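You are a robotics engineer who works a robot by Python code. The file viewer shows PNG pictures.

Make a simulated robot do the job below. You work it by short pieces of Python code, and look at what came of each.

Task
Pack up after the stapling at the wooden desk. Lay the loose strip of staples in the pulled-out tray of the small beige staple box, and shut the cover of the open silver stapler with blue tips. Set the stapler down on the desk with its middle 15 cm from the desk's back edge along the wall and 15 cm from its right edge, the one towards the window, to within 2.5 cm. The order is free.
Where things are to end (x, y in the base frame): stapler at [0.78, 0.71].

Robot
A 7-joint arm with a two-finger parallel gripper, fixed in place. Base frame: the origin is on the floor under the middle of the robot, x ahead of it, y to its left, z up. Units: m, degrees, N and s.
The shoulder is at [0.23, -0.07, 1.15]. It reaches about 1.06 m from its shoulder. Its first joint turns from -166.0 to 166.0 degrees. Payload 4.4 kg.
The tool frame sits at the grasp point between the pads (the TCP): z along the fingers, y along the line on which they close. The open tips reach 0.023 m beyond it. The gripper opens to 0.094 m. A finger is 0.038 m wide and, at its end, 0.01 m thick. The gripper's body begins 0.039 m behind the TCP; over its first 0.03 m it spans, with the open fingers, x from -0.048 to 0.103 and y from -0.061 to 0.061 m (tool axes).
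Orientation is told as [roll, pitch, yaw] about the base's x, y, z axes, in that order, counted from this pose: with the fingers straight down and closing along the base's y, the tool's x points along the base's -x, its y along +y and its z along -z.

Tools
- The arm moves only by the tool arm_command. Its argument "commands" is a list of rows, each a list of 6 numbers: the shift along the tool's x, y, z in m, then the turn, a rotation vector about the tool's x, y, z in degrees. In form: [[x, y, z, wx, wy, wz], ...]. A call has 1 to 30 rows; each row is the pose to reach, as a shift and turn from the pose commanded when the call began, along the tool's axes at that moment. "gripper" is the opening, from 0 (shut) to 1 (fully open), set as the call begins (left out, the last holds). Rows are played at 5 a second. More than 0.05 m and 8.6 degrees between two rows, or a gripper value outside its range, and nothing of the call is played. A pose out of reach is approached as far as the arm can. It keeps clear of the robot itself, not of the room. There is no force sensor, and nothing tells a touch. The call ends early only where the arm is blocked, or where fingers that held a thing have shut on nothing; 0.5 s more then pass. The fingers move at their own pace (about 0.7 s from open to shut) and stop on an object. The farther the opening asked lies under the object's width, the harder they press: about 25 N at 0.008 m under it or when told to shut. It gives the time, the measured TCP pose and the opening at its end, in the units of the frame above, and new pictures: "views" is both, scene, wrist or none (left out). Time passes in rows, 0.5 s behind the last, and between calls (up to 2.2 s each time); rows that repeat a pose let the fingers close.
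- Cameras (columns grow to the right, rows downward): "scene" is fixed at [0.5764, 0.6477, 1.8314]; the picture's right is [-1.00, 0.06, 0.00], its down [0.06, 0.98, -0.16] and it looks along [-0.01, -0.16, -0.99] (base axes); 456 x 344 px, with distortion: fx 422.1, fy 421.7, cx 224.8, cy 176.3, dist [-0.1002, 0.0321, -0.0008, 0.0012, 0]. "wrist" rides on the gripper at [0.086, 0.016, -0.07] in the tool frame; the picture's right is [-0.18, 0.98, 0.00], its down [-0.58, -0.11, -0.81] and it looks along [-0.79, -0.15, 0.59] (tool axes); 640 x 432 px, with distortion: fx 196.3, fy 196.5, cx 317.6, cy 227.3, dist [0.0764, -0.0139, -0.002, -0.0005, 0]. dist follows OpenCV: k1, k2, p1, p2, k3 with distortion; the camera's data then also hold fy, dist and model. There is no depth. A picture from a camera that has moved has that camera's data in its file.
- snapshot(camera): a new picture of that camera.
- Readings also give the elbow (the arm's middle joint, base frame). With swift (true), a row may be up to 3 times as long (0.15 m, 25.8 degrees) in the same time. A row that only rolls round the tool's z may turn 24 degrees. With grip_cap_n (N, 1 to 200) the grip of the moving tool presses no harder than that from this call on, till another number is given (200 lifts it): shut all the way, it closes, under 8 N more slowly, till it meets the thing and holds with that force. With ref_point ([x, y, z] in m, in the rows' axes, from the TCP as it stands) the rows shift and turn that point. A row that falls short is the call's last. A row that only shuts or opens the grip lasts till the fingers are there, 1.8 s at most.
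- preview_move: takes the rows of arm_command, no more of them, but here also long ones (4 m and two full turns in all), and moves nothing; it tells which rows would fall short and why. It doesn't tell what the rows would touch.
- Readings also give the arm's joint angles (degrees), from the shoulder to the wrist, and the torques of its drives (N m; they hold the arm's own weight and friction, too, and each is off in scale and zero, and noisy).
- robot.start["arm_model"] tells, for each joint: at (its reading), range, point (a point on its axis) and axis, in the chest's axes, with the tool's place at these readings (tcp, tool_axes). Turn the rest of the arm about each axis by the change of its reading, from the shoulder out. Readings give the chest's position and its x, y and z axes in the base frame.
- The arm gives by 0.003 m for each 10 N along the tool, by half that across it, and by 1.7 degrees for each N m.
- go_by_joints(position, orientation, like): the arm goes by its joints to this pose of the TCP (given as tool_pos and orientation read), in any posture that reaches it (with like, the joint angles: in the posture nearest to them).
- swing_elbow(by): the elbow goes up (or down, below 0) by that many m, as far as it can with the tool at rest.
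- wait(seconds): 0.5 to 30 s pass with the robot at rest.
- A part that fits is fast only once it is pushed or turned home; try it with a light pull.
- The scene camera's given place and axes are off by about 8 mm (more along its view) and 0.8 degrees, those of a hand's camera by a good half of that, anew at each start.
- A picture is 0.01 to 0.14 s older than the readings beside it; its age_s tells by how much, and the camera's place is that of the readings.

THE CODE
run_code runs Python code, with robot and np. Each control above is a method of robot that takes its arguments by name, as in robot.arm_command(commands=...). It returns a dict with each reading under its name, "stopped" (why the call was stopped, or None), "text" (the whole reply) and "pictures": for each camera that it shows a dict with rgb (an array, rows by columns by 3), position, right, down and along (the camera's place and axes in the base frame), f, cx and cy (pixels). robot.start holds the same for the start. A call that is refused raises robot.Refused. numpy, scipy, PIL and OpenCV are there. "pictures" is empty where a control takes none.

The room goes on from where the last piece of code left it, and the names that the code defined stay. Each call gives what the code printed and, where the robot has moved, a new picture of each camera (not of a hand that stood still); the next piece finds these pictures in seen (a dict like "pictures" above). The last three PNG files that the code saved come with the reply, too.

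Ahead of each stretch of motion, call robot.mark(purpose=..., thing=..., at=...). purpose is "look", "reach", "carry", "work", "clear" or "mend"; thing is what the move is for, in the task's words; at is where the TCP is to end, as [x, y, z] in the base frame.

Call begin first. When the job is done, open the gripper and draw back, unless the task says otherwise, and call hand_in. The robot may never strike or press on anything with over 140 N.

Request:
begin()

```text
The code runs in /workdir/runs/start0.
t: 0.0
tool_pos: [0.5784, 0.2642, 1.0297]
orientation: [0.0, 0.1, -0.1]
width: 0.0939
joint angles: [-43.6, 26.4, 0.3, 124.6, -0.2, 29.0, 44.0]
joint torques: [-3.33, -24.03, 0.62, -7.51, 0.24, 0.71, 0.24]
elbow: [0.408, 0.0971, 1.5484]
chest position: [0.2305, 0.0001, 1.15]
chest axes: [[1.0, 0.0, -0.0012], [0.0, 1.0, -0.0003], [0.0012, 0.0003, 1.0]]
at 0 s; pictures: scene, wrist
```

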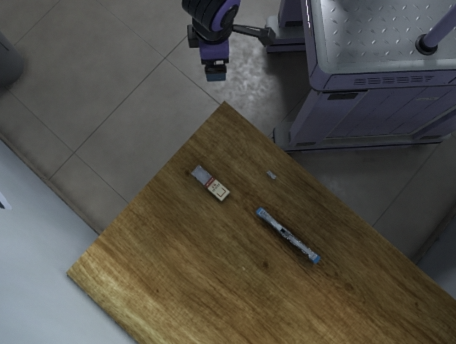

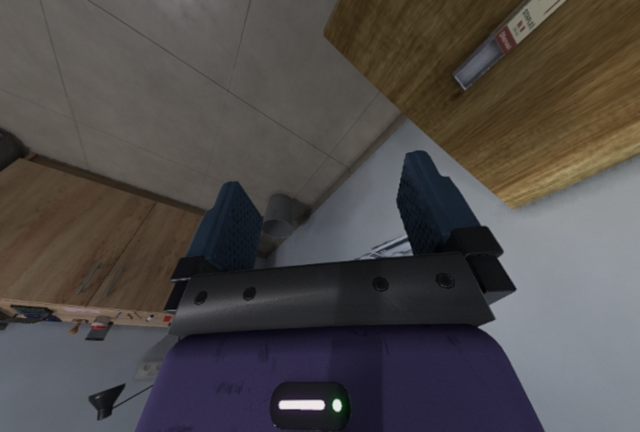

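```python
import cv2, os
from PIL import Image
print(robot.start.keys())
print(robot.start['text'])
print(robot.start['arm_model'])
for k,p in robot.start['pictures'].items():
    print(k,{a:b for a,b in p.items() if a!='rgb'})
S=robot.start['pictures']['scene']
Image.fromarray(S['rgb']).resize((456*3,344*3),Image.LANCZOS).save('s_full.png')
Image.fromarray(S['rgb']).crop((180,150,330,280)).resize((1200,1040),Image.BICUBIC).save('s_crop.png')
W=robot.start['pictures']['wrist']
Image.fromarray(W['rgb']).crop((420,0,620,130)).resize((1200,780),Image.BICUBIC).save('w_crop.png')
print(os.listdir('.'))
```

```text
dict_keys(['stopped', 'text', 't', 'tool_pos', 'orientation', 'width', 'joint angles', 'joint torques', 'elbow', 'chest position', 'chest axes', 'pictures', 'arm_model'])
t: 0.0
tool_pos: [0.5784, 0.2642, 1.0297]
orientation: [0.0, 0.1, -0.1]
width: 0.0939
joint angles: [-43.6, 26.4, 0.3, 124.6, -0.2, 29.0, 44.0]
joint torques: [-3.33, -24.03, 0.62, -7.51, 0.24, 0.71, 0.24]
elbow: [0.408, 0.0971, 1.5484]
chest position: [0.2305, 0.0001, 1.15]
chest axes: [[1.0, 0.0, -0.0012], [0.0, 1.0, -0.0003], [0.0012, 0.0003, 1.0]]
{'at': [-43.62, 26.39, 0.25, 124.65, -0.24, 28.96, 44.05], 'range': [[-164.0, 164.0], [-84.0, 118.0], [-147.0, 147.0], [2.0, 147.0], [-164.0, 164.0], [-115.0, 115.0], [-172.0, 172.0]], 'point': [[-0.0012, -0.0703, -0.1595], [-0.0014, -0.0704, 0.0005], [0.0435, -0.0275, 0.126], [0.1752, 0.0985, 0.4], [0.2479, 0.1684, 0.3046], [0.3461, 0.2632, 0.0587], [0.3461, 0.2632, -0.0113]], 'axis': [[0.0012, 0.0003, -1.0], [-0.6898, 0.724, -0.0006], [0.3207, 0.3063, 0.8963], [-0.6927, 0.7212, 0.0014], [0.3491, 0.337, -0.8744], [-0.6953, 0.7187, -0.0006], [0.0013, 0.0004, -1.0]], 'slides': [False, False, False, False, False, False, False], 'tcp': [0.3463, 0.2633,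 -0.1183], 'tool_axes': [[-1.0, 0.0, -0.0013], [0.0, 1.0, 0.0004], [0.0013, 0.0004, -1.0]]}
scene {'position': array([0.5764, 0.6477, 1.8314]), 'right': array([-0.9983,  0.0581,  0.    ]), 'down': array([ 0.0573,  0.9848, -0.1641]), 'along': array([-0.0095, -0.1638, -0.9864]), 'f': 422.1, 'cx': 224.8, 'cy': 176.3, 'fy': 421.7, 'dist': array([-0.1002,  0.0321, -0.0008,  0.0012,  0.    ]), 'model': 'radial', 'age_s': 0.047}
wrist {'position': array([0.4927, 0.2811, 1.0994]), 'right': array([ 1.854e-01,  9.827e-01, -6.000e-04]), 'down': array([ 0.5815, -0.1091,  0.8062]), 'along': array([ 0.7922, -0.1498, -0.5917]), 'f': 196.3, 'cx': 317.6, 'cy': 227.3, 'fy': 196.5, 'dist': array([ 0.0764, -0.0139, -0.002 , -0.0005,  0.    ]), 'model': 'radial', 'age_s': 0.046}
['s_full.png', 'now.json', '.link', '.new', '.mark', '.shown', 's_crop.png', 'printed.txt', 'pics', 'w_crop.png']
at 0 s; pictures: s_full.png, s_crop.png, w_crop.png
```

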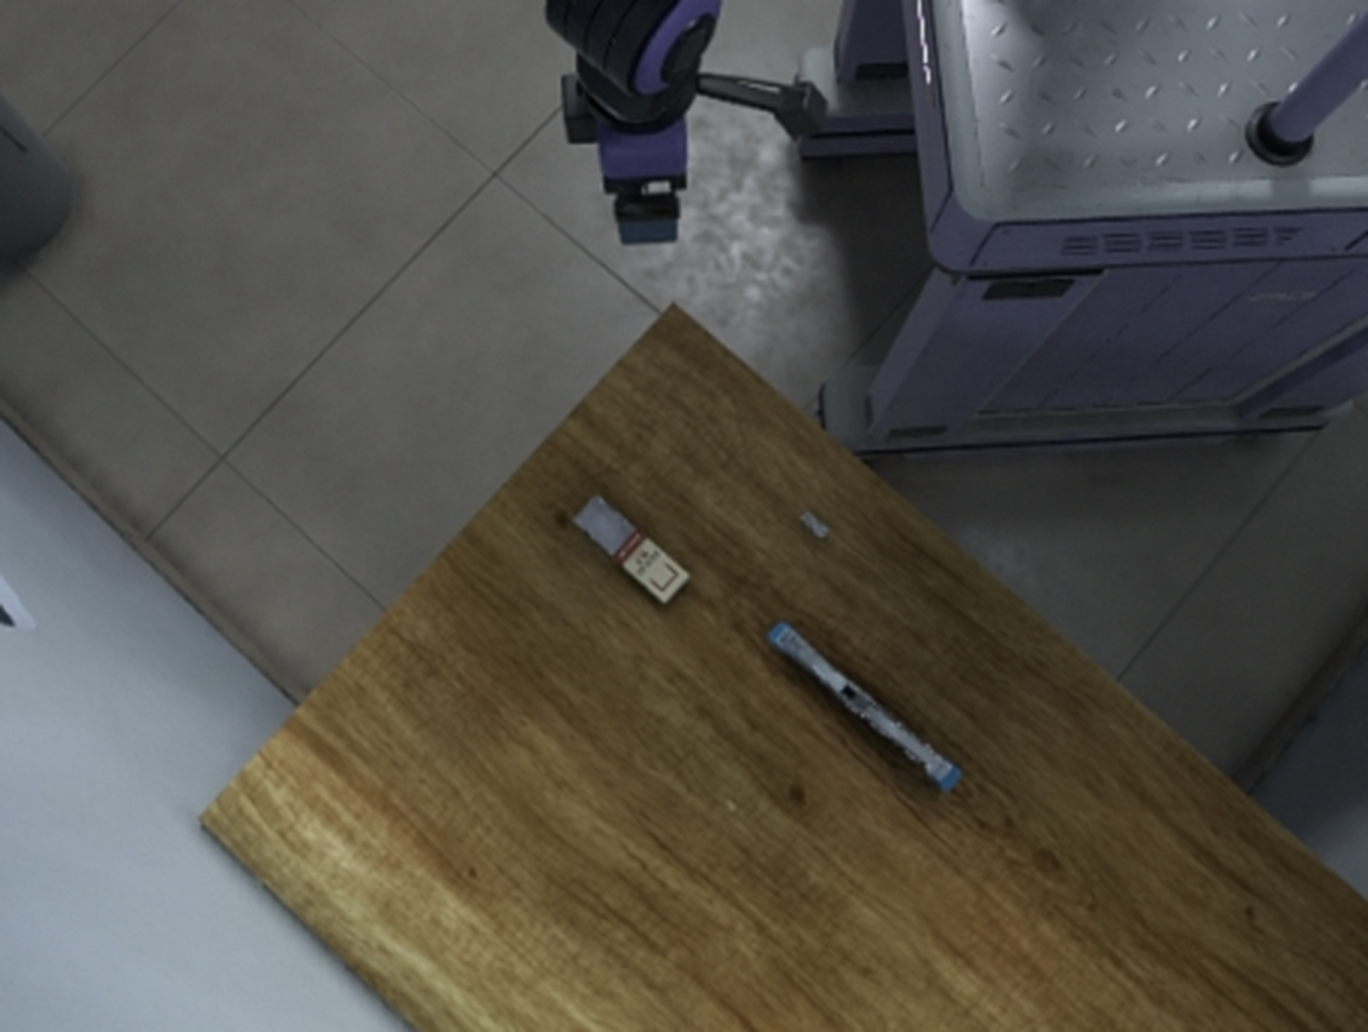

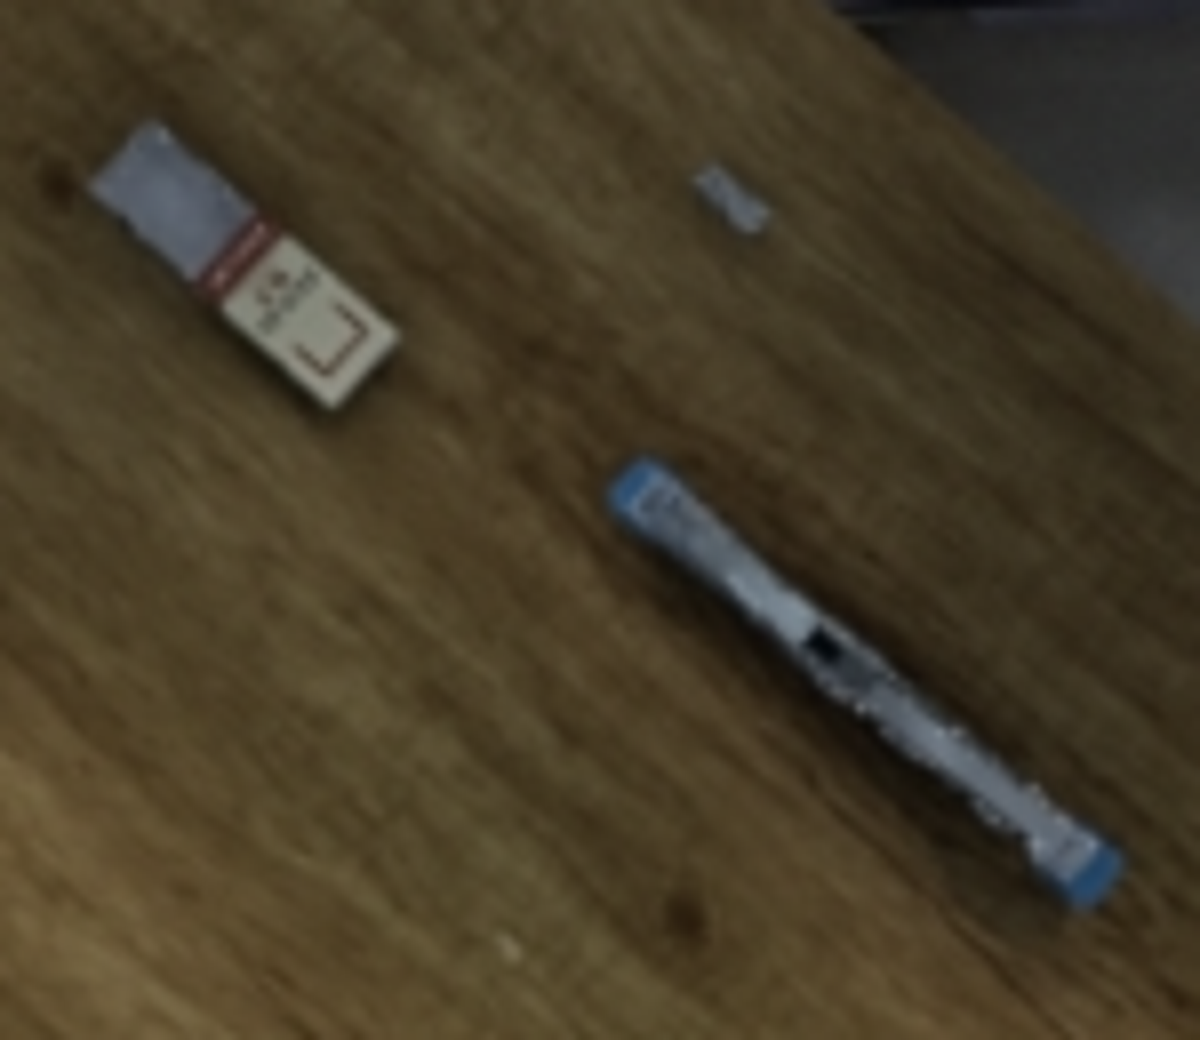

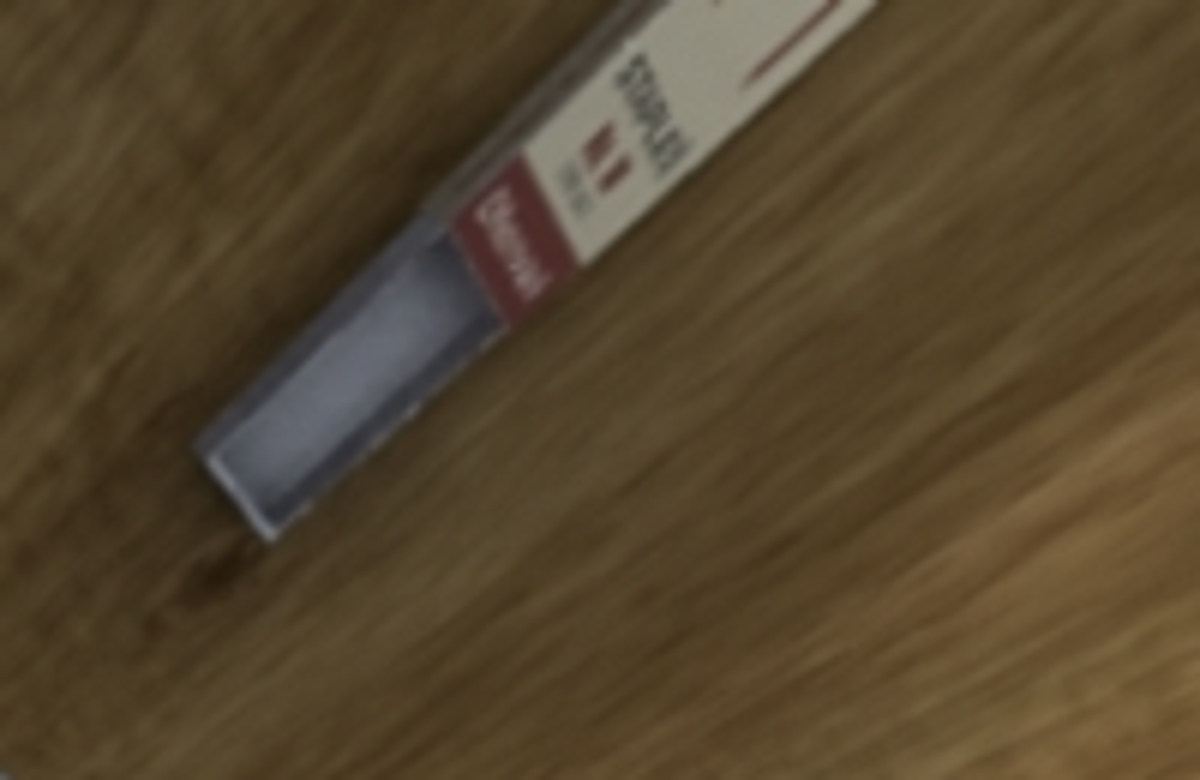

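```python
from scipy.spatial.transform import Rotation as Rot
def K(p): return np.array([[p['f'],0,p['cx']],[0,p.get('fy',p['f']),p['cy']],[0,0,1]])
def Rc(p):
    M=np.array([p['right'],p['down'],p['along']]).T
    u,s,vt=np.linalg.svd(M); return u@vt
def ray(p,uv):
    x=cv2.undistortPointsIter(np.array([[uv]],float),K(p),np.array(p['dist']),None,None,(3,100,1e-9))[0,0]
    d=Rc(p)@np.array([x[0],x[1],1]); return np.array(p['position']),d/np.linalg.norm(d)
def onz(p,uv,z):
    o,d=ray(p,uv); return o+d*(z-o[2])/d[2]
def proj(p,X):
    X=np.atleast_2d(np.array(X,float)); c=(X-p['position'])@Rc(p)
    return cv2.projectPoints(c,np.zeros(3),np.zeros(3),K(p),np.array(p['dist']))[0][:,0]
def tri(obs):
    A=np.zeros((3,3));b=np.zeros(3);rs=[ray(p,uv) for p,uv in obs]
    for o,d in rs:
        M=np.eye(3)-np.outer(d,d);A+=M;b+=M@o
    X=np.linalg.solve(A,b)
    return X,[round(float(np.linalg.norm(np.cross(X-o,d))),4) for o,d in rs]
def crop(p,box,name,sc=None,grid=10,gain=1.0,pts=None):
    x0,y0,x1,y1=box
    sc=sc or int(1200/max(x1-x0,y1-y0))
    a=np.clip(p['rgb'].astype(float)*gain,0,255).astype(np.uint8)
    im=np.array(Image.fromarray(a).crop(box).resize(((x1-x0)*sc,(y1-y0)*sc),Image.BICUBIC))
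    if grid:
        for x in range((x0//grid+1)*grid,x1,grid):
            X=int((x-x0+.5)*sc); cv2.line(im,(X,0),(X,8),(255,255,0),1); cv2.putText(im,str(x),(X-12,22),0,.4,(255,255,0),1)
            for y in range((y0//grid+1)*grid,y1,grid):
                cv2.circle(im,(X,int((y-y0+.5)*sc)),1,(255,255,0),-1)
        for y in range((y0//grid+1)*grid,y1,grid):
            Y=int((y-y0+.5)*sc); cv2.line(im,(0,Y),(8,Y),(255,255,0),1); cv2.putText(im,str(y),(10,Y+4),0,.4,(255,255,0),1)
    if pts is not None:
        for q in pts:
            cv2.circle(im,(int((q[0]-x0+.5)*sc),int((q[1]-y0+.5)*sc)),3,(255,0,0),-1)
    Image.fromarray(im).save(name)
np.set_printoptions(precision=4,suppress=True)
print('corner1',tri([(S,(224.3,100.5)),(W,(324,35))]))
print('corner2',tri([(S,(66.5,273.3)),(W,(513,208))]))
def sc_(x,y): return (180+x/8-.5,150+y/8-.5)
def wc_(x,y): return (420+x/6-.5,y/6-.5)
print('tray a',tri([(S,sc_(153,118)),(W,wc_(205,457))]))
print('tray b',tri([(S,sc_(86,186)),(W,wc_(270,541))]))
print('red a',tri([(S,sc_(285,230)),(W,wc_(524,150))]))
print('red b',tri([(S,sc_(220,305)),(W,wc_(582,265))]))
print('knot',tri([(S,sc_(62,183)),(W,wc_(218,580))]))
for z in (.72,.75,.78):
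    print(z)
    for n,q in dict(c1=(224.3,100.5),c2=(66.5,273.3),strip1=sc_(703,175),strip2=sc_(760,224),st1=sc_(628,475),st2=sc_(1105,888),blk=sc_(822,645)).items(): print(n,onz(S,q,z))
```

```text
corner1 (array([0.5549, 0.2761, 0.7875]), [0.0014, 0.0014])
corner2 (array([0.9827, 0.698 , 0.7452]), [0.0037, 0.0037])
tray a (array([0.6297, 0.438 , 0.7749]), [0.0015, 0.0015])
tray b (array([0.6516, 0.4589, 0.7735]), [0.0022, 0.0022])
red a (array([0.5904, 0.4765, 0.7776]), [0.0006, 0.0006])
red b (array([0.6121, 0.4988, 0.774 ]), [0.0008, 0.0008])
knot (array([0.6608, 0.4554, 0.7648]), [0.0011, 0.0011])
0.72
c1 [0.5548 0.2512 0.72  ]
c2 [0.9953 0.6968 0.72  ]
strip1 [0.4512 0.4564 0.72  ]
strip2 [0.4334 0.4741 0.72  ]
st1 [0.4833 0.5553 0.72  ]
st2 [0.3373 0.6994 0.72  ]
blk [0.4236 0.6149 0.72  ]
0.75
c1 [0.5554 0.2619 0.75  ]
c2 [0.984  0.6955 0.75  ]
strip1 [0.4545 0.4616 0.75  ]
strip2 [0.4372 0.4788 0.75  ]
st1 [0.4858 0.5578 0.75  ]
st2 [0.3438 0.698  0.75  ]
blk [0.4278 0.6158 0.75  ]
0.78
c1 [0.5559 0.2726 0.78  ]
c2 [0.9727 0.6942 0.78  ]
strip1 [0.4579 0.4667 0.78  ]
strip2 [0.4411 0.4835 0.78  ]
st1 [0.4883 0.5603 0.78  ]
st2 [0.3502 0.6966 0.78  ]
blk [0.4319 0.6167 0.78  ]
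at 0 s; pictures: none, as the robot has not moved
```

```python
from scipy.spatial.transform import Slerp
from scipy.optimize import least_squares
R0=np.diag([-1.,1,-1])
def Rrpy(o): return Rot.from_euler('xyz',o,degrees=True).as_matrix()@R0
def rpy(R): return Rot.from_matrix(R@R0.T).as_euler('xyz',degrees=True)
def Ryt(yaw,tilt=0):  # tilt>0: fingers lean towards tool +x (camera side goes up)
    return Rrpy([0,0,yaw])@Rot.from_euler('y',tilt,degrees=True).as_matrix()
AM=robot.start['arm_model']; CP=np.array(robot.start['chest position']); CA=np.array(robot.start['chest axes']).T
def fk(q):
    R=np.eye(3);t=np.zeros(3)
    for i in range(7):
        a=np.array(AM['axis'][i]);a=a/np.linalg.norm(a);p=np.array(AM['point'][i])
        r=Rot.from_rotvec(a*np.radians(q[i]-AM['at'][i])).as_matrix()
        t=t+R@(p-r@p);R=R@r
    return CP+CA@(R@np.array(AM['tcp'])+t), CA@R@np.array(AM['tool_axes']).T
def ik(p,R,q0):
    lo,hi=np.array(AM['range']).T
    def f(q):
        P,Q=fk(q); return np.r_[(P-p)*1000,np.degrees(Rot.from_matrix(Q@R.T).as_rotvec())*3,(q-q0)*0.003]
    s=least_squares(f,np.clip(q0,lo+1,hi-1),bounds=(lo,hi)); return s.x.round(1),np.linalg.norm(s.fun[:6]).round(2)
cmd=[np.array(robot.start['tool_pos']),Rrpy(robot.start['orientation'])]
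def rows_of(poses):
    return [list(map(float,np.r_[cmd[1].T@(p-cmd[0]),np.degrees(Rot.from_matrix(cmd[1].T@R).as_rotvec())])) for p,R in poses]
def path(wps,v=0.04,w=8.0,smooth=True,nmin=2):
    P=[cmd[0]]+[np.array(p,float) for p,_ in wps];Rs=[cmd[1]]+[R for _,R in wps]
    d=[max(np.linalg.norm(P[i+1]-P[i])/v,np.degrees(Rot.from_matrix(Rs[i].T@Rs[i+1]).magnitude())/w,1e-3) for i in range(len(wps))]
    s=np.r_[0,np.cumsum(d)];sl=Slerp(s,Rot.from_matrix(np.array(Rs)))
    from scipy.interpolate import PchipInterpolator,interp1d
    fp=PchipInterpolator(s,np.array(P)) if smooth and len(P)>2 else interp1d(s,np.array(P),axis=0)
    n=nmin
    while True:
        k=np.arange(n);sp=np.minimum(1,np.minimum((k+1)/2.5,(n-k)/3.0))
        if sp.sum()>=s[-1]: break
        n+=1
    u=np.clip(np.cumsum(sp)/sp.sum()*s[-1],0,s[-1])
    return [(fp(x),sl(x).as_matrix()) for x in u]
LOG=[]
def play(poses,**kw):
    r=robot.arm_command(commands=rows_of(poses),**kw)
    cmd[0],cmd[1]=np.array(poses[-1][0]),poses[-1][1]
    LOG.append(r)
    print('n',len(poses),'stopped',r['stopped'],'t',r['t'],'pos',r['tool_pos'],'ori',r['orientation'],'w',r['width'],'\n cmd',cmd[0],rpy(cmd[1]).round(1),'\n q',r['joint angles'],'\n tau',r['joint torques'])
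    if r['stopped']: print(r['text'])
    return r
print('strip',ik(np.array([.447,.472,.785]),Ryt(135),np.array([-68,45,0,100,0,35,-67.])))
print('cover',ik(np.array([.34,.70,.79]),Ryt(135,40),np.array([-80,75,0,40,0,60,-60.])))
print('cover',ik(np.array([.34,.70,.79]),Ryt(135,20),np.array([-80,75,0,40,0,60,-60.])))
print('cover',ik(np.array([.34,.70,.79]),Ryt(135,0),np.array([-80,75,0,40,0,60,-60.])))
print('pick',ik(np.array([.44,.60,.79]),Ryt(135,40),np.array([-80,65,0,60,0,60,-60.])))
for yaw,t in((210,40),(215,40),(225,40),(225,30),(215,45),(50,-25),(50,-30)):
  for off in (0,0.02):
    a=np.radians(yaw+(180 if t>0 else 0));p=np.array([.78-off*np.cos(a),.71-off*np.sin(a),.79])
    print(yaw,t,off,ik(p,Ryt(yaw,t),np.array([-55,85,0,30,0,25,-160. if t>0 else 0])))
crop(W,(160,130,520,340),'a.png',grid=20,gain=1.8)
```

```text
strip (array([-68.1,  60.2,  -0. , 103.1,   0. ,  16.7, -66.9]), np.float64(0.0))
cover (array([-90.6,  95.3, -15. ,  21.1, -13.1,  92.3, -44. ]), np.float64(0.0))
cover (array([-89. ,  81.3,  -9.8,  47.8,  -5.8,  64.6, -45.5]), np.float64(0.0))
cover (array([-82.4,  74.5,  -1.2,  61.5,   1.7,  44.1, -54.1]), np.float64(0.0))
pick (array([-89.7,  78.5, -18.8,  63. , -14. ,  65.3, -44.6]), np.float64(0.0))
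210 40 0 (array([ -60.7,   96.9,  -18.7,   17.7,   -9.5,   32.6, -134.9]), np.float64(0.0))
210 40 0.02 (array([ -65.4,   90.3,  -24.2,   34.5,   -3.9,   23.7, -134.4]), np.float64(0.0))
215 40 0 (array([ -60.8,   94.1,  -17.1,   23.9,   -6.9,   27. , -142.4]), np.float64(0.0))
215 40 0.02 (array([ -64.3,   88.7,  -20.9,   37.4,   -2.8,   19.7, -142.3]), np.float64(0.0))
225 40 0 (array([ -58.2,   91.4,   -8.6,   29.2,   -5.3,   20.8, -159.3]), np.float64(0.0))
225 40 0.02 (array([ -59.9,   86.4,  -10.4,   41. ,   -4.1,   14.2, -158.5]), np.float64(0.0))
225 30 0 (array([ -56.5,   98.5,   -8.6,   10.9,    1.6,   39.9, -165.9]), np.float64(6.86))
225 30 0.02 (array([ -57. ,   90.3,   -4.1,   28.6,   -4.5,   31.8, -163.7]), np.float64(0.0))
215 45 0 (array([ -64. ,   92.7,  -25. ,   30.7,   -4.2,   18.8, -137.6]), np.float64(0.0))
215 45 0.02 (array([ -67.7,   89. ,  -28.3,   41.3,    1.2,   13.1, -139.4]), np.float64(0.0))
50 -25 0 (array([-56.4,  98.2, -13.2,  10.9,  11.8,  43.2,   4.8]), np.float64(14.93))
50 -25 0.02 (array([-55.6,  96.5,  -2.1,  14. ,  -0.8,  44.6,   6.7]), np.float64(0.0))
50 -30 0 (array([-56.4,  98.6, -12.4,  10.9,  10.1,  39.7,   5.6]), np.float64(5.96))
50 -30 0.02 (array([-56.3,  89.8,  -3.6,  29.8,  -0. ,  30.6,   7.2]), np.float64(0.0))
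at 0 s; pictures: a.png
```

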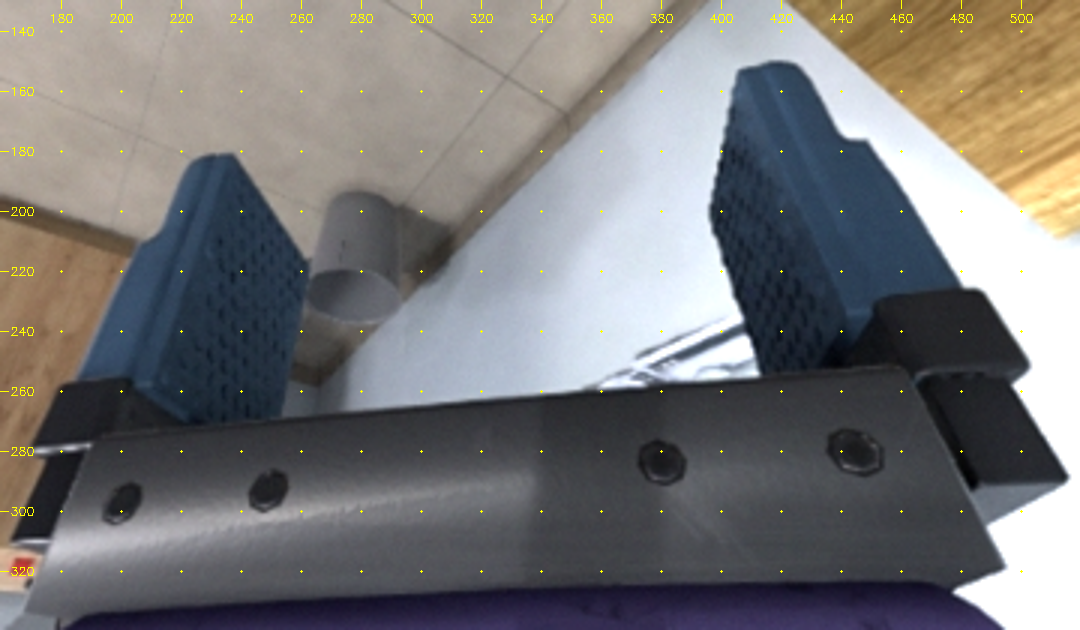

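```python
Rt0=Rrpy(robot.start['orientation']);Pt0=np.array(robot.start['tool_pos'])
camP=Rt0.T@(W['position']-Pt0);camR=Rt0.T@Rc(W);print(camP,camR.T)
def vcam(p,R,cP=None,cR=None,rgb=None):
    cP=camP if cP is None else cP;cR=camR if cR is None else cR
    M=R@cR;d={k:W[k] for k in('f','fy','cx','cy','dist')};d.update(position=np.array(p)+R@cP,right=M[:,0],down=M[:,1],along=M[:,2],rgb=rgb);return d
def fing(w): return np.array([[x,s*w/2,.023] for s in(-1,1) for x in(.019,-.019)])
c=vcam(np.zeros(3),np.eye(3))
print(proj(c,fing(.094)));print(proj(c,fing(.03)));print(proj(c,fing(.06)))
pts=np.array([[.447,.472,.765],[.64,.448,.775],[.57,.52,.775],[.486,.558,.77],[.415,.63,.78],[.35,.695,.80]])
for p,y in(((.49,.42,.90),75),((.47,.44,.89),90),((.46,.455,.87),100),((.447,.472,.83),135)):
    print(p,y);print(proj(vcam(p,Ryt(y)),pts).round(0).tolist())
```

```text
[ 0.0859  0.0168 -0.0696] [[-0.1836  0.983   0.0003]
 [-0.5803 -0.1081 -0.8072]
 [-0.7934 -0.1484  0.5903]]
[[231.5423 177.5746]
 [259.3571 217.8988]
 [399.4285 150.8   ]
 [390.5776 201.6984]]
[[284.2486 169.9128]
 [301.1521 212.8961]
 [337.0352 161.552 ]
 [342.6219 207.7855]]
[[259.1935 173.6338]
 [281.3107 215.2889]
 [365.3099 156.7848]
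 [364.5296 205.0268]]
(0.49, 0.42, 0.9) 75
[[374.0, 136.0], [221.0, 187.0], [297.0, 205.0], [361.0, 202.0], [420.0, 222.0], [472.0, 243.0]]
(0.47, 0.44, 0.89) 90
[[344.0, 141.0], [155.0, 154.0], [253.0, 196.0], [321.0, 205.0], [372.0, 234.0], [411.0, 260.0]]
(0.46, 0.455, 0.87) 100
[[331.0, 143.0], [82.0, 117.0], [218.0, 189.0], [298.0, 208.0], [347.0, 244.0], [382.0, 273.0]]
(0.447, 0.472, 0.83) 135
[[317.0, 152.0], [3603.0, 3030.0], [88.0, 108.0], [231.0, 201.0], [269.0, 260.0], [289.0, 296.0]]
at 0 s; pictures: none, as the robot has not moved
```

```python
robot.mark(purpose="reach",thing="loose strip of staples",at=[0.447,0.472,0.785])
r1=play(path([((.495,.41,.91),Ryt(65))]),gripper=0.32,views='both')
W1=r1['pictures']['wrist'];S1=r1['pictures']['scene']
crop(W1,(160,80,560,300),'a.png',grid=20,gain=1.3)
```

```text
n 10 stopped None t 2.6 pos [0.4948, 0.4085, 0.9079] ori [-0.1, -0.1, 65.3] w 0.0297 
 cmd [0.495 0.41  0.91 ] [ 0.  0. 65.] 
 q [-52.0, 44.8, 11.5, 114.4, -21.7, 22.8, 15.0] 
 tau [-3.36, -30.02, 2.21, -5.81, 0.21, 0.85, 0.21]
at 3 s; pictures: scene, wrist, a.png
```

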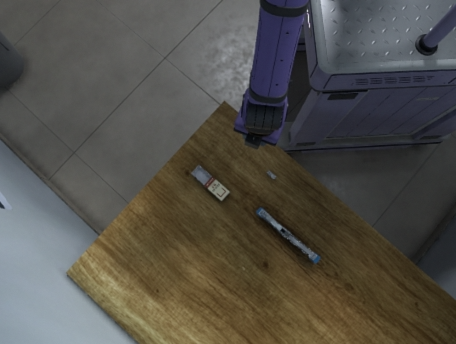

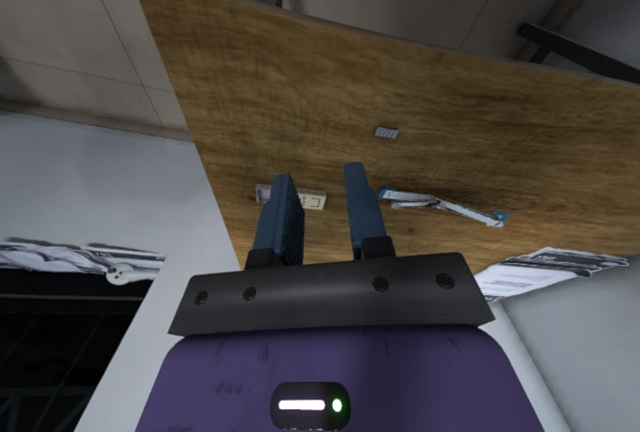

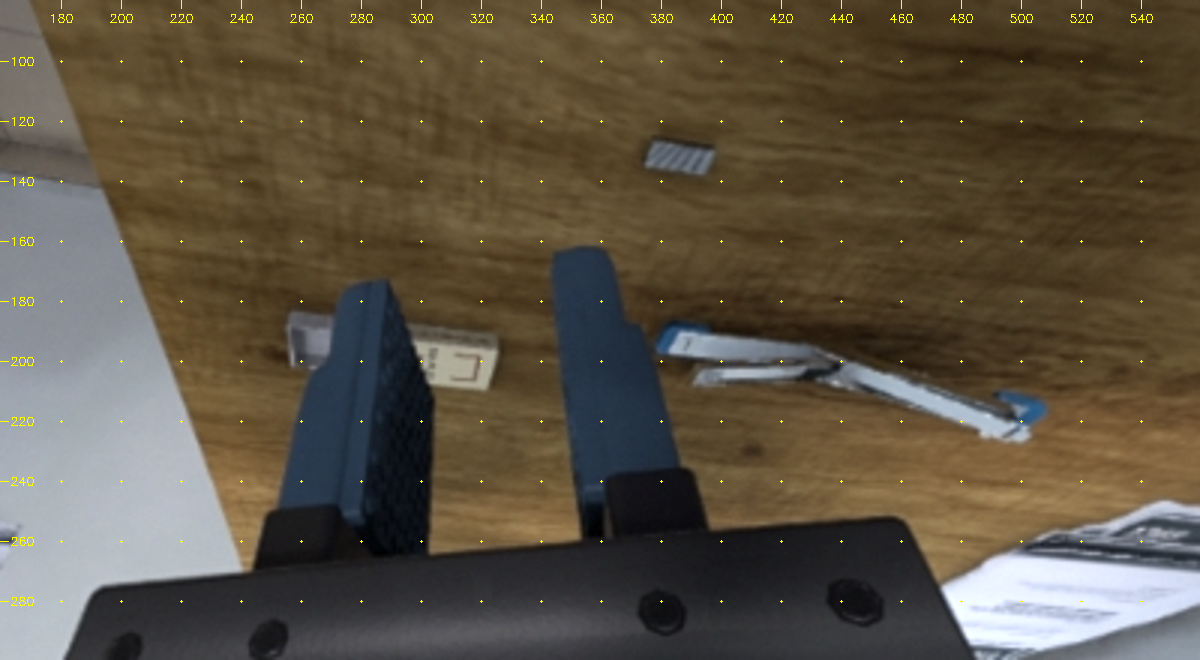

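```python
s=robot.snapshot(camera='wrist');print(s['text'])
W1=s['pictures']['wrist'];print(W1['position'],r1['pictures']['wrist']['position'])
crop(W1,(370,170,520,240),'a.png',grid=10,gain=1.1,sc=9)
crop(W1,(366,115,406,147),'b.png',grid=5,gain=1.3,sc=24)
crop(W1,(245,170,335,220),'c.png',grid=10,gain=1.3)
```

```text
taken
[0.4444 0.3381 0.9783] [0.4444 0.3381 0.9783]
at 3 s; pictures: a.png, b.png, c.png
```

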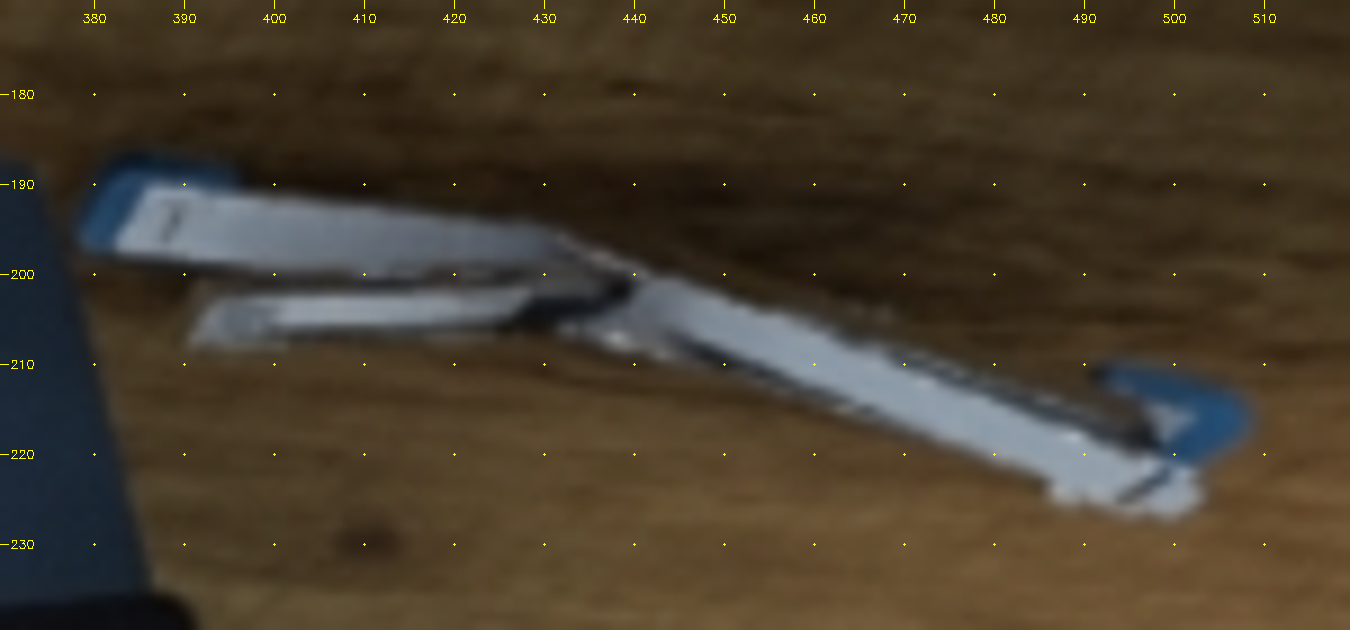

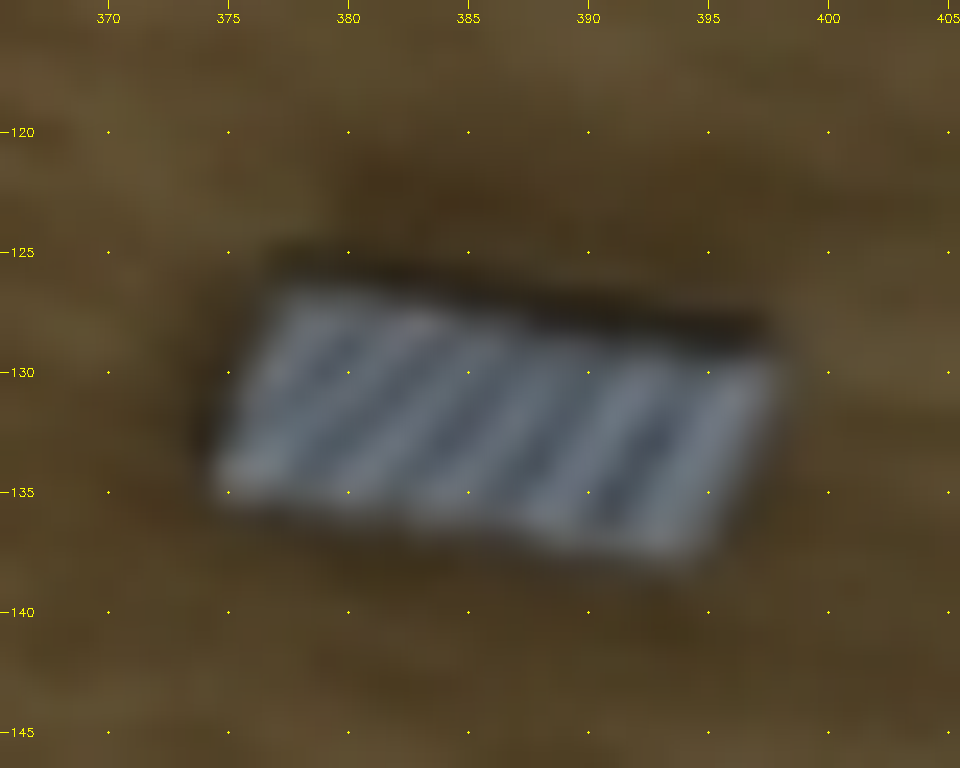

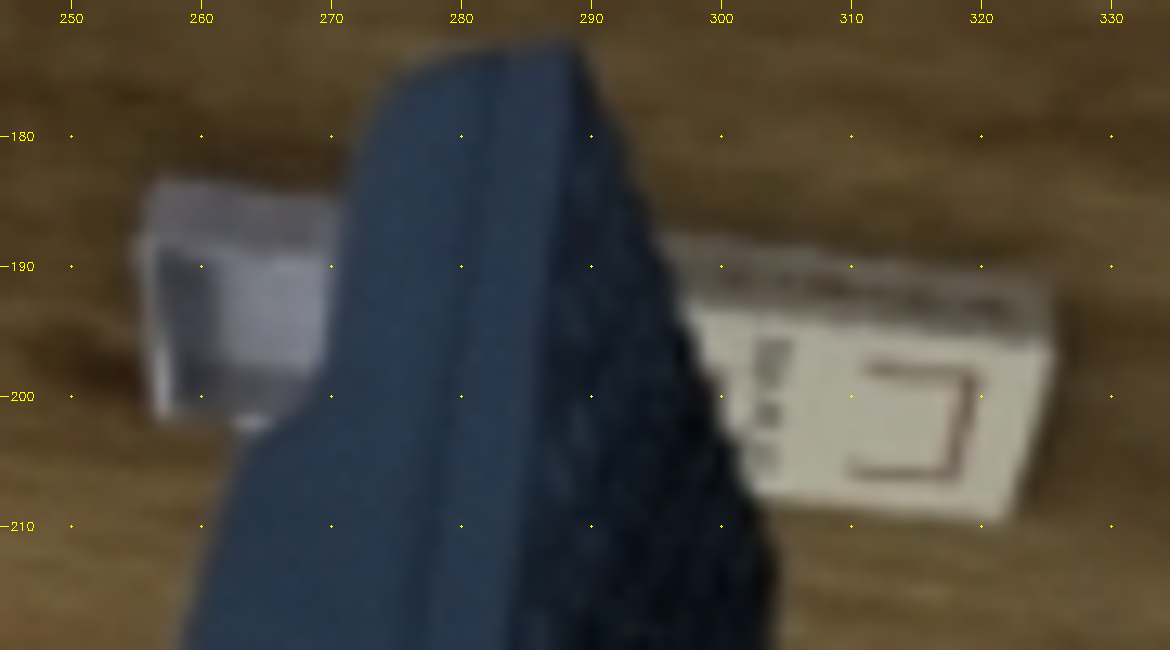

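```python
strip1=[(377.3,126.5),(398.3,129.3),(394.6,138.2),(374.0,135.6)]
for z in (.76,.765,.77):
    q=np.array([onz(W1,u,z) for u in strip1]);print(z,q.mean(0),np.linalg.norm(q[1]-q[0]),np.linalg.norm(q[2]-q[1]),np.degrees(np.arctan2(*(q[1]-q[0]+q[2]-q[3])[[1,0]])))
print(tri([(S,sc_(732,199)),(W1,np.mean(strip1,0))]))
print('knot',tri([(W,wc_(218,580)),(W1,(252.5,198))]))
print('tray a',tri([(W,wc_(205,457)),(W1,(255.5,188))]))
print('tray b',tri([(W,wc_(270,541)),(W1,(256.7,201.5))]))
def rect(p,z,x0=.25,x1=1.0,y0=.25,y1=.95,res=.001):
    xs=np.arange(x0,x1,res);ys=np.arange(y0,y1,res);X,Y=np.meshgrid(xs,ys)
    P=np.c_[X.ravel(),Y.ravel(),np.full(X.size,z)]
    c=(P-p['position'])@Rc(p);ok=(c[:,2]>0.01)
    x=c[:,0]/np.maximum(c[:,2],.01);y=c[:,1]/np.maximum(c[:,2],.01);r2=x*x+y*y;ok&=r2<3.8
    k1,k2,p1,p2,_=p['dist'];g=1+k1*r2+k2*r2*r2
    u=p['f']*(x*g+2*p1*x*y+p2*(r2+2*x*x))+p['cx'];v=p['fy']*(y*g+p1*(r2+2*y*y)+2*p2*x*y)+p['cy']
    u[~ok]=-10;u=u.reshape(X.shape).astype('f');v=v.reshape(X.shape).astype('f')
    return cv2.remap(p['rgb'],u,v,cv2.INTER_CUBIC),u,v
def avg(cam,n=8):
    ps=[robot.snapshot(camera=cam)['pictures'][cam] for _ in range(n)]
    d=dict(ps[-1]);d['rgb']=np.mean([p['rgb'] for p in ps],0).round().astype(np.uint8);return d
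S1=avg('scene');W1=avg('wrist')
Image.fromarray(np.hstack([rect(p,.76)[0] for p in(S1,W1,W)])[::-1]).save('a.png')
```

```text
0.76 [0.4514 0.4792 0.76  ] 0.023957066484194264 0.009965932716873516 136.34355900132704
0.765 [0.4512 0.4759 0.765 ] 0.023408347599993717 0.009737670400866328 136.3435590013271
0.77 [0.451  0.4727 0.77  ] 0.022859628715793247 0.00950940808485921 136.34355900132695
(array([0.4496, 0.473 , 0.7698]), [0.0015, 0.0015])
knot (array([0.67  , 0.4674, 0.7447]), [0.001, 0.001])
tray a (array([0.6346, 0.4471, 0.7605]), [0.0014, 0.0014])
tray b (array([0.656, 0.468, 0.76 ]), [0.0007, 0.0007])
at 3 s; pictures: none, as the robot has not moved
```

View /workdir/runs/start0/a.png

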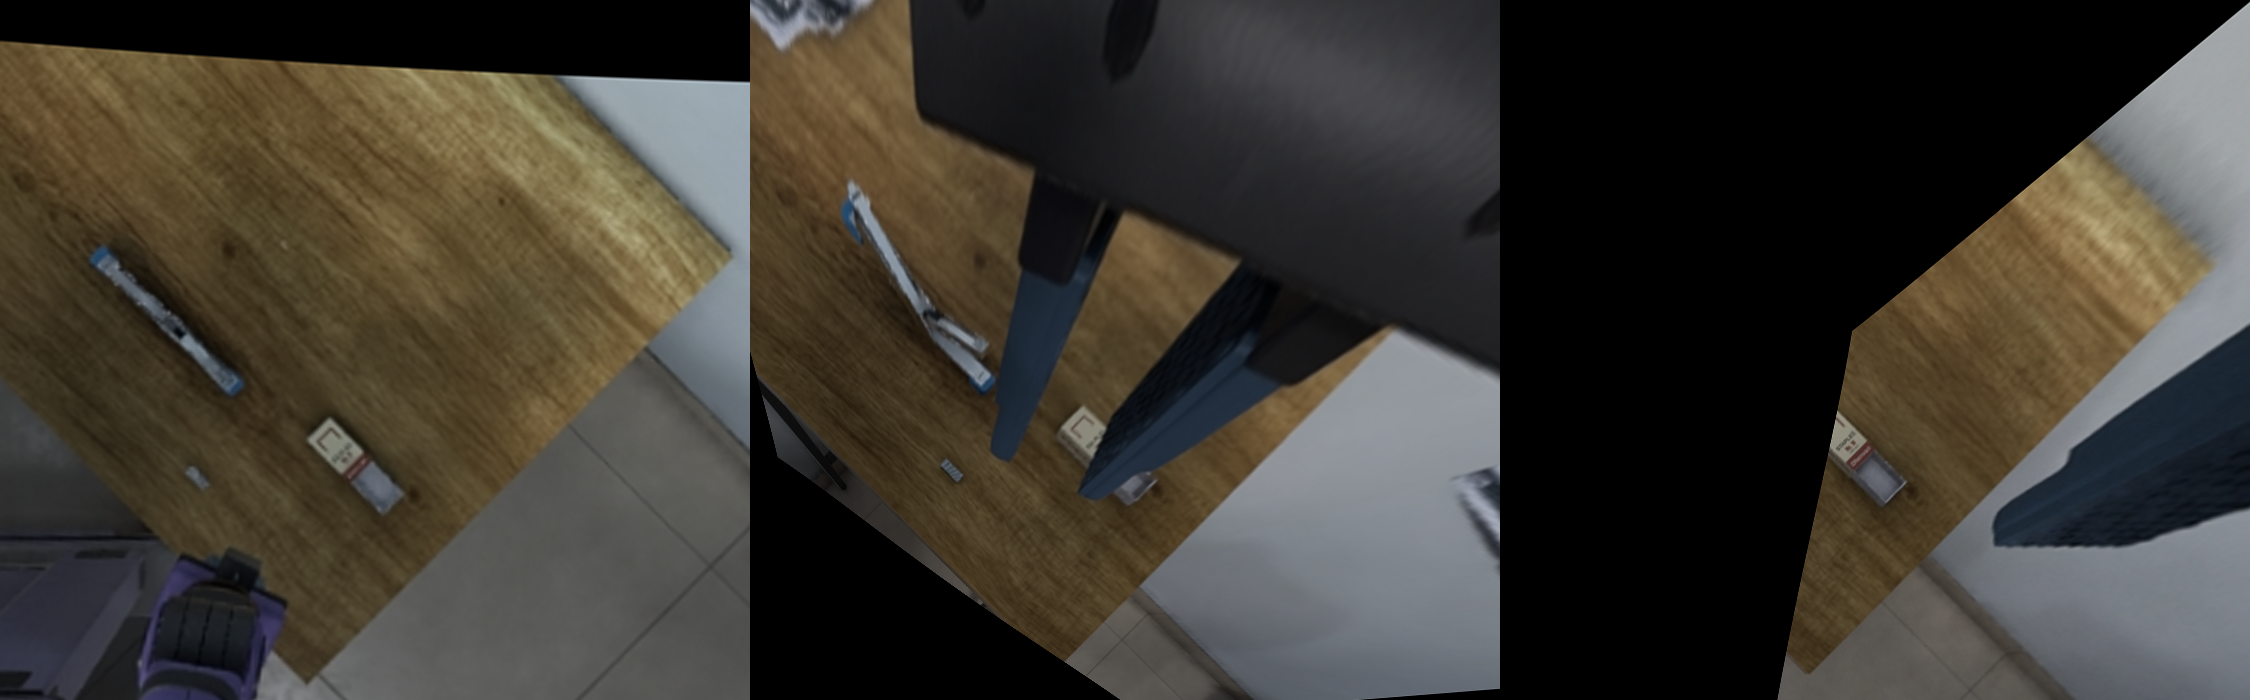

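```python
robot.mark(purpose="reach",thing="loose strip of staples",at=[0.449,0.477,0.825])
r2=play(path([((.449,.477,.825),Ryt(136))]),views='none')
W2=avg('wrist');S2=avg('scene')
crop(W2,(40,60,400,300),'a.png',grid=20,gain=1.3)
```

```text
n 11 stopped None t 5.9 pos [0.4479, 0.4768, 0.8275] ori [0.1, 0.2, 136.1] w 0.0297 
 cmd [0.449 0.477 0.825] [  0.   0. 136.] 
 q [-51.1, 58.5, 22.6, 104.6, -47.2, 26.7, -28.7] 
 tau [-3.54, -33.85, 5.23, -5.26, 0.23, 0.78, 0.25]
at 6 s; pictures: scene, wrist, a.png
```

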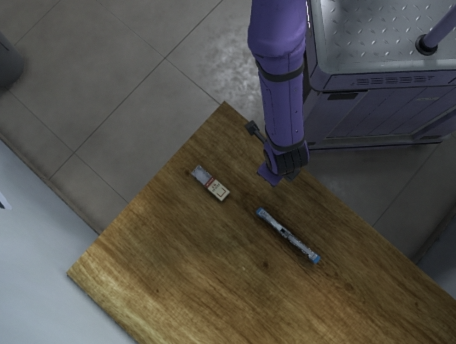

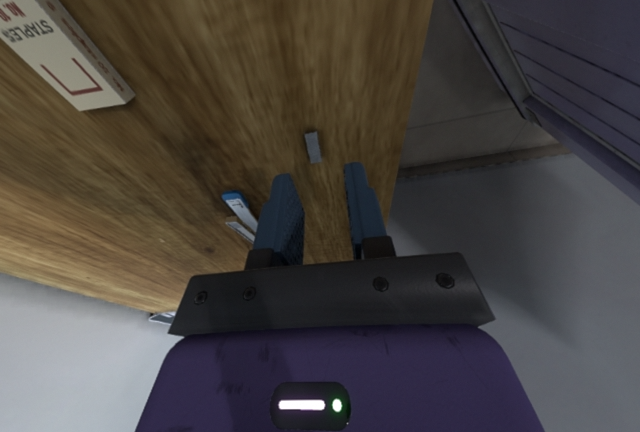

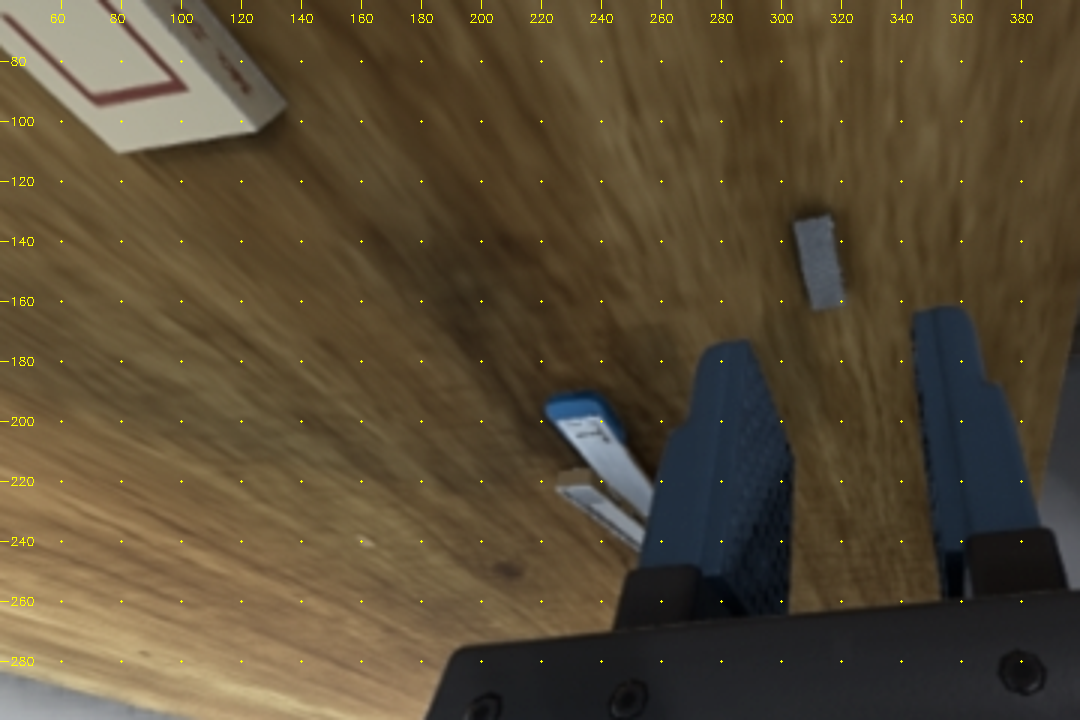

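```python
crop(W2,(260,120,380,230),'a.png',grid=10,gain=2.2)
crop(W2,(0,0,145,120),'b.png',grid=10,gain=1.5)
crop(W,(200,140,460,270),'c.png',grid=10,gain=2.0,sc=6)
```

```text
at 6 s; pictures: a.png, b.png, c.png
```

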